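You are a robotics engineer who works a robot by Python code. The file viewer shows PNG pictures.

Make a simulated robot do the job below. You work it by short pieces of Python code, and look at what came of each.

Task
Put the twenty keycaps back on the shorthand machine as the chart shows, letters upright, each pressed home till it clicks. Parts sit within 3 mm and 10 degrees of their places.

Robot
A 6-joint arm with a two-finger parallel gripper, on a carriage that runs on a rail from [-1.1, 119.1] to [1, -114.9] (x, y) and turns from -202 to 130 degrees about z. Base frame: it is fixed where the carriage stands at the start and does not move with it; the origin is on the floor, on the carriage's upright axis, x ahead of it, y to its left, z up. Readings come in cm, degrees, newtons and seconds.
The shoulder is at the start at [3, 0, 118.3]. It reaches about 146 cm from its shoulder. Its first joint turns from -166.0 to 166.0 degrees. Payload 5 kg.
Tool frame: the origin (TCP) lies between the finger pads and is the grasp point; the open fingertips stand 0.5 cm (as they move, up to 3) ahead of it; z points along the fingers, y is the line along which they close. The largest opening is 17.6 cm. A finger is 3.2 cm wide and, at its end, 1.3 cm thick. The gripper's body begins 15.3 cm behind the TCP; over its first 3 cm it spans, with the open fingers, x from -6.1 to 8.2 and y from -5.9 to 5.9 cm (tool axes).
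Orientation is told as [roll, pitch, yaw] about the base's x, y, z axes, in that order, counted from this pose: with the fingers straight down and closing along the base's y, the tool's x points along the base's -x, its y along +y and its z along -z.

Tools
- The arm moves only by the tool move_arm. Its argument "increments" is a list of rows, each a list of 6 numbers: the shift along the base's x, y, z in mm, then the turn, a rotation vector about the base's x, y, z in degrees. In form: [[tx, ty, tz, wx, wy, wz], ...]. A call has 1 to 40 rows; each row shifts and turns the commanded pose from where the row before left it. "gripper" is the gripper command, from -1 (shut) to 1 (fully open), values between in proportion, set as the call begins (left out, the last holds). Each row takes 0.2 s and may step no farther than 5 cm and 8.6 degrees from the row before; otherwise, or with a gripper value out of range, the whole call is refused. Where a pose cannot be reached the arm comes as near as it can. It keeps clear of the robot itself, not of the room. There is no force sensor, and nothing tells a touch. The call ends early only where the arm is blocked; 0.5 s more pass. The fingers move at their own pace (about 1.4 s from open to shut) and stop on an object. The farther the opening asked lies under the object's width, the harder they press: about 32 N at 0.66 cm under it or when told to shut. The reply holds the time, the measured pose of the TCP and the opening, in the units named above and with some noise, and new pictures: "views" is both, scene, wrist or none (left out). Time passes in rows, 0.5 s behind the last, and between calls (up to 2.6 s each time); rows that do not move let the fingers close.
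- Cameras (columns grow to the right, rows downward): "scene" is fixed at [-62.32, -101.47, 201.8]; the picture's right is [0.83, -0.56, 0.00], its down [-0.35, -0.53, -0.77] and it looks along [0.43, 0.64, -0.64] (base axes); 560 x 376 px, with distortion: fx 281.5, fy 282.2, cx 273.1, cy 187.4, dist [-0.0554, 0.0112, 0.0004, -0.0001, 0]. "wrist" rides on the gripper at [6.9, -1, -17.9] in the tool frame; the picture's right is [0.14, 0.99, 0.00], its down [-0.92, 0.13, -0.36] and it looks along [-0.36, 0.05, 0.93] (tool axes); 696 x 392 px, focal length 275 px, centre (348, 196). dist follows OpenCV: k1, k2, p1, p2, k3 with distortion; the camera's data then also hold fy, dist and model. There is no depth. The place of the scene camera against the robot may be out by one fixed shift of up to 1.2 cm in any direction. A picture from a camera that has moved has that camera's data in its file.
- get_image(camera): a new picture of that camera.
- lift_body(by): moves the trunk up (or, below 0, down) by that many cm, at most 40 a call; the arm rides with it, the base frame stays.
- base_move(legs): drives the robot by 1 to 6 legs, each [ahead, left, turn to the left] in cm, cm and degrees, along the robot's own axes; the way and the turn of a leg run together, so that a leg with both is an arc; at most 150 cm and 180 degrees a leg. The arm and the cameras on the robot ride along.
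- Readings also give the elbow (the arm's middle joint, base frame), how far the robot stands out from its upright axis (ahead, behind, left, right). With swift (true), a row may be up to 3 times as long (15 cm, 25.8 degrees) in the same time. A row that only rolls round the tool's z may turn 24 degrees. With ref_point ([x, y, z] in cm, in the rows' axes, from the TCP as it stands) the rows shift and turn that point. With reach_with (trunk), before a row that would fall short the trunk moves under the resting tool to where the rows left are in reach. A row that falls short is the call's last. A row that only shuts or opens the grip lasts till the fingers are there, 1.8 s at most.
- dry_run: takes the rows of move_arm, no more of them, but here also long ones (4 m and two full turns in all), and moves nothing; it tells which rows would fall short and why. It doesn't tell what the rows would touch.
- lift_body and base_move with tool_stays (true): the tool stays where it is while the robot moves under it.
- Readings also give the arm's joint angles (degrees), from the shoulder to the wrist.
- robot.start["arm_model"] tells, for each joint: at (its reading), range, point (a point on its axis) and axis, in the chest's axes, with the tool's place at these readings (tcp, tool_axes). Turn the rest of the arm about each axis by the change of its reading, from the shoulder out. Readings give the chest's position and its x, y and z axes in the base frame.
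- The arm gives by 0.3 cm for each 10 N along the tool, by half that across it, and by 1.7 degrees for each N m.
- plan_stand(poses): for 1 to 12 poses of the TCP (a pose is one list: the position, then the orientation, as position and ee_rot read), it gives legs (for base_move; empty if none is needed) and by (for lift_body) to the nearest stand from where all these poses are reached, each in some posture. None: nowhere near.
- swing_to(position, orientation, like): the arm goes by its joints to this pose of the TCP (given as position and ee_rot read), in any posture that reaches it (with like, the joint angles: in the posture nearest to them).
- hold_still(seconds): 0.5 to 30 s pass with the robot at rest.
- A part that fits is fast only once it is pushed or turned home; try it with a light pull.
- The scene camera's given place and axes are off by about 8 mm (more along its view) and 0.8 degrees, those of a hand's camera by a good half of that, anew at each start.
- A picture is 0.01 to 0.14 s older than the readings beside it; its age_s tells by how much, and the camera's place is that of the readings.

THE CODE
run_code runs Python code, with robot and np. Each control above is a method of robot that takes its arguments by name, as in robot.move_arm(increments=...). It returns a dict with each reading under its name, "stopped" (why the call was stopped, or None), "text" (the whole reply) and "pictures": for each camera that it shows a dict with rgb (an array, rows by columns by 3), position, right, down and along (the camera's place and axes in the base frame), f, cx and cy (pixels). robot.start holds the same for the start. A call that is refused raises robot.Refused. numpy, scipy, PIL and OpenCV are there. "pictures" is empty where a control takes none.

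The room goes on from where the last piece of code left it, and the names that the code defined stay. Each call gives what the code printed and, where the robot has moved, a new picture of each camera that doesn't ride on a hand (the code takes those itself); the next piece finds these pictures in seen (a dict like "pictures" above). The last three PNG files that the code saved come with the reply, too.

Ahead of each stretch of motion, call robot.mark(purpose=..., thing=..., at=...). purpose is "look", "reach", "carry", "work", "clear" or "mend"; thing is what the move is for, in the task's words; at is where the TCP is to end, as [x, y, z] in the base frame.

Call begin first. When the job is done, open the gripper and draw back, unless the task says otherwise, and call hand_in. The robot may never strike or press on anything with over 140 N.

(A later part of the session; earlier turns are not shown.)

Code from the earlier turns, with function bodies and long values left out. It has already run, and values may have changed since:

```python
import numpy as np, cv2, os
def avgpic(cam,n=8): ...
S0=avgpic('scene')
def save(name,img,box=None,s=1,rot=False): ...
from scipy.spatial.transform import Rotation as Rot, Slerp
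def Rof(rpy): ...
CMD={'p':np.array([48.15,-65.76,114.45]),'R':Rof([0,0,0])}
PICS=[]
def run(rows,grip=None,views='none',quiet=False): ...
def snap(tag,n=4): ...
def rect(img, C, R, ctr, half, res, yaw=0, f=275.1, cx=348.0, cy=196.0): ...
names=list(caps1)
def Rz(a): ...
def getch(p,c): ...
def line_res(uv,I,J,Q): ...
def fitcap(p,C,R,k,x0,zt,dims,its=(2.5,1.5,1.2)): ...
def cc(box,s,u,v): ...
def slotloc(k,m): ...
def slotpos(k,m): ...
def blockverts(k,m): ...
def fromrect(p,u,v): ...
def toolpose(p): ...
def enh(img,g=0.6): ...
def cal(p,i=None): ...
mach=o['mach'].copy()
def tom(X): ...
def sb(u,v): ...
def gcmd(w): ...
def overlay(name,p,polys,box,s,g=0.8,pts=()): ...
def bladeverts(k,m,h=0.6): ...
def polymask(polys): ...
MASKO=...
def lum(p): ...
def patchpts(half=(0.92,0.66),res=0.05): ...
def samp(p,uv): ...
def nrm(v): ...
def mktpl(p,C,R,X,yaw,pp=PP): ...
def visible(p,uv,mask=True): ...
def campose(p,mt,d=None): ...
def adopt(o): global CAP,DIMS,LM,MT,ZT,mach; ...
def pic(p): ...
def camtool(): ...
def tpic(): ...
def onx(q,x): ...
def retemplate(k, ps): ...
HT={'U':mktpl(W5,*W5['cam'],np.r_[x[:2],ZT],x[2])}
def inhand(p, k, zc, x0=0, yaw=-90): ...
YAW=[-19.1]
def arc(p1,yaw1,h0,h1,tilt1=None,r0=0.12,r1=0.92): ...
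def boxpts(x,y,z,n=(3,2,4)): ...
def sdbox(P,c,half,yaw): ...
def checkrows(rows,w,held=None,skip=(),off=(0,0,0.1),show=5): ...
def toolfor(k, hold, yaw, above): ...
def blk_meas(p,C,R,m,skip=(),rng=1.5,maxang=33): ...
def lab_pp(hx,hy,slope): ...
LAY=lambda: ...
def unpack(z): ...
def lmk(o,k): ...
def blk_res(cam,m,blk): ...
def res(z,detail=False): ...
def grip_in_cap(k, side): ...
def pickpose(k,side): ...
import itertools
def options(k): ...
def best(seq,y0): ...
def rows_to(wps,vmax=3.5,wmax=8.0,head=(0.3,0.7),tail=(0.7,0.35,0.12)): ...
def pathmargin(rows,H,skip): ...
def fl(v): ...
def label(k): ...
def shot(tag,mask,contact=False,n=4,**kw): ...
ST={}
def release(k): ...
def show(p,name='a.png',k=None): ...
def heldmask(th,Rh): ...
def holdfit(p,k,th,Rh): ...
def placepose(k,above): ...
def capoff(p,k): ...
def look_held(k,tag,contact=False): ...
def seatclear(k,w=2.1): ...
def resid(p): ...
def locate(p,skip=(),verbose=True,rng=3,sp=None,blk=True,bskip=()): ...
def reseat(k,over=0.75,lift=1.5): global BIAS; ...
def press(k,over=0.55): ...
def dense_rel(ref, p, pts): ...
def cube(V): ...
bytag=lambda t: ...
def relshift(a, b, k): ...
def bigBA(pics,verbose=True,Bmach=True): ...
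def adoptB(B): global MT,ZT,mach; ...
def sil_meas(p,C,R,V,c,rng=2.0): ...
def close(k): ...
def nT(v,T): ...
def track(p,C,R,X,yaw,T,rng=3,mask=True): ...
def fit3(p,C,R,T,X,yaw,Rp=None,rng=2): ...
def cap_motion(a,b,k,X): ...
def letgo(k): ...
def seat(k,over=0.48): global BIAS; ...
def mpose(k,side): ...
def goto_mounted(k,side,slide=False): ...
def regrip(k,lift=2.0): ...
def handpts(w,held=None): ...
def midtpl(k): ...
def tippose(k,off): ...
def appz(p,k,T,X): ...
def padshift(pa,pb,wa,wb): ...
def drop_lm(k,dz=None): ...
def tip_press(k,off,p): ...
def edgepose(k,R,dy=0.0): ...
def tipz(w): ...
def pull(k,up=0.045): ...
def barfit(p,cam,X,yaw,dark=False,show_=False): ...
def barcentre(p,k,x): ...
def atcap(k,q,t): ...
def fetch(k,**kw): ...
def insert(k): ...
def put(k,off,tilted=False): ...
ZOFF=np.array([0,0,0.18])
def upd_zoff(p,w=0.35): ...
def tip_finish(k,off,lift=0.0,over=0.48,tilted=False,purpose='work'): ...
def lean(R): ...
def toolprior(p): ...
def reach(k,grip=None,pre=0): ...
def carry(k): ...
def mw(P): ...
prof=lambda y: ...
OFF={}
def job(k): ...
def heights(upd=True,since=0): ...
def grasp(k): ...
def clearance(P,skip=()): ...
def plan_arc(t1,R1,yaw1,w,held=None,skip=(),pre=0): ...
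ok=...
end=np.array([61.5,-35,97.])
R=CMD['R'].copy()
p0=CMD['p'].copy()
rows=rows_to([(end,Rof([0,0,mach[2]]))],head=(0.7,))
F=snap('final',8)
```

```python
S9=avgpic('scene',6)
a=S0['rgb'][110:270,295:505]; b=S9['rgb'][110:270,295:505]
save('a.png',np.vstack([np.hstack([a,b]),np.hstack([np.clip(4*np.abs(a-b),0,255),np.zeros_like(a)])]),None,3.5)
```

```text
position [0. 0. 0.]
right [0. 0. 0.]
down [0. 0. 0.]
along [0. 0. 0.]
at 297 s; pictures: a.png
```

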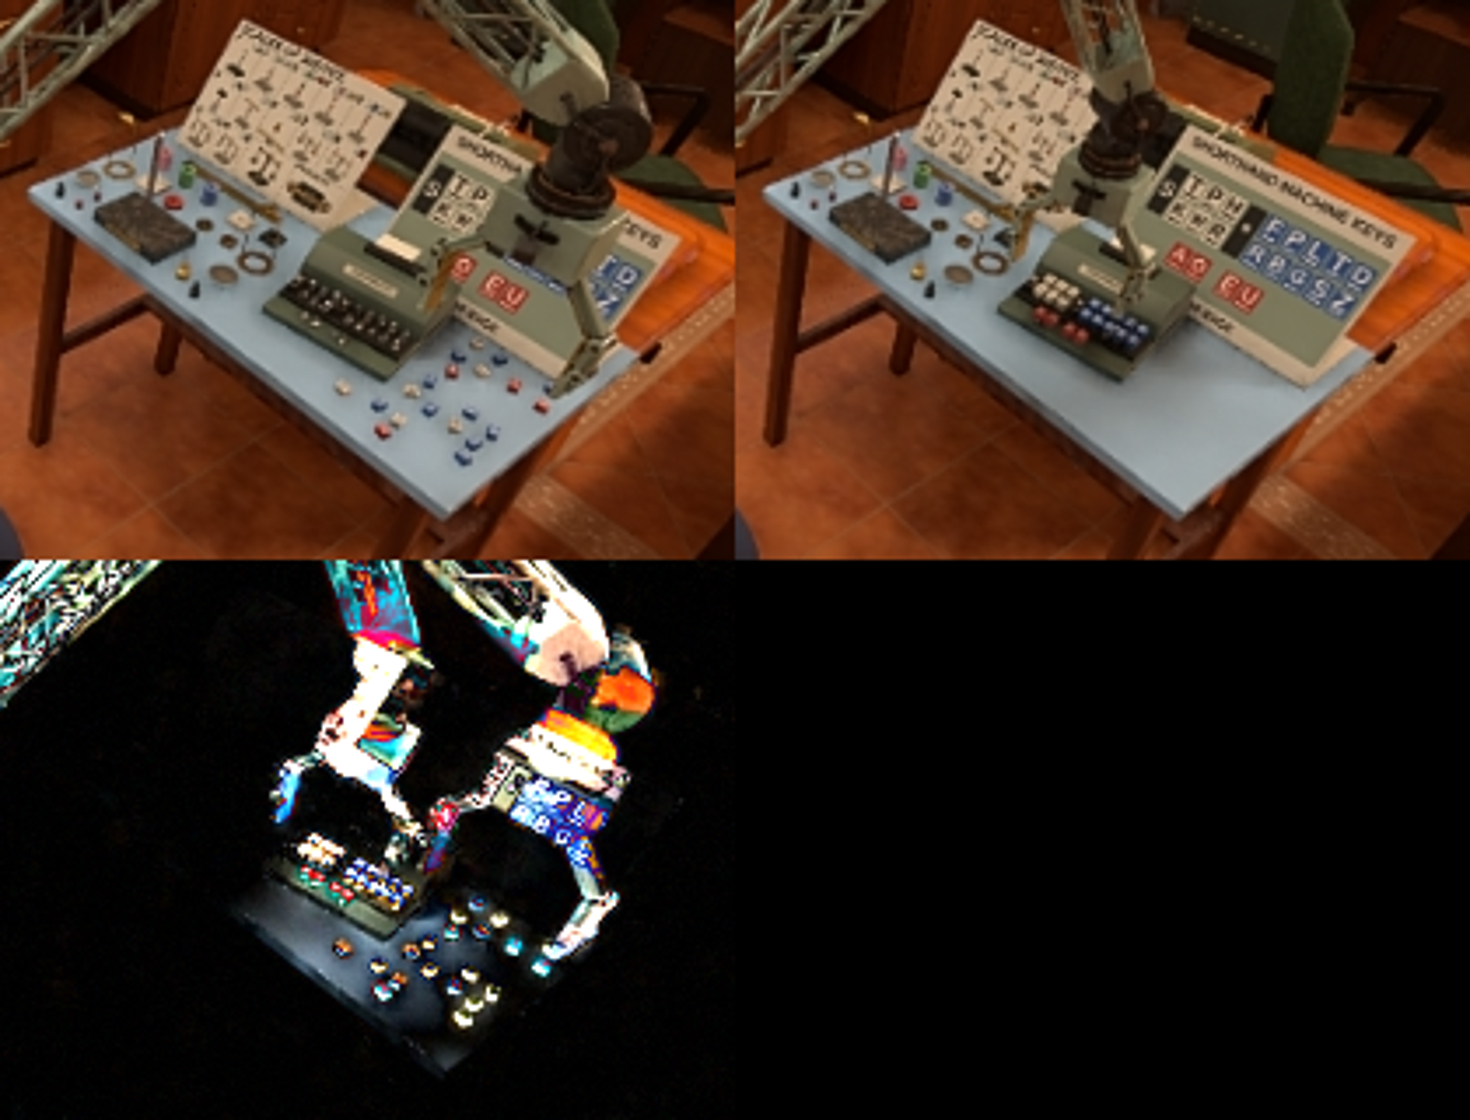

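Request:
hand_in()

```text
Handed in.
```

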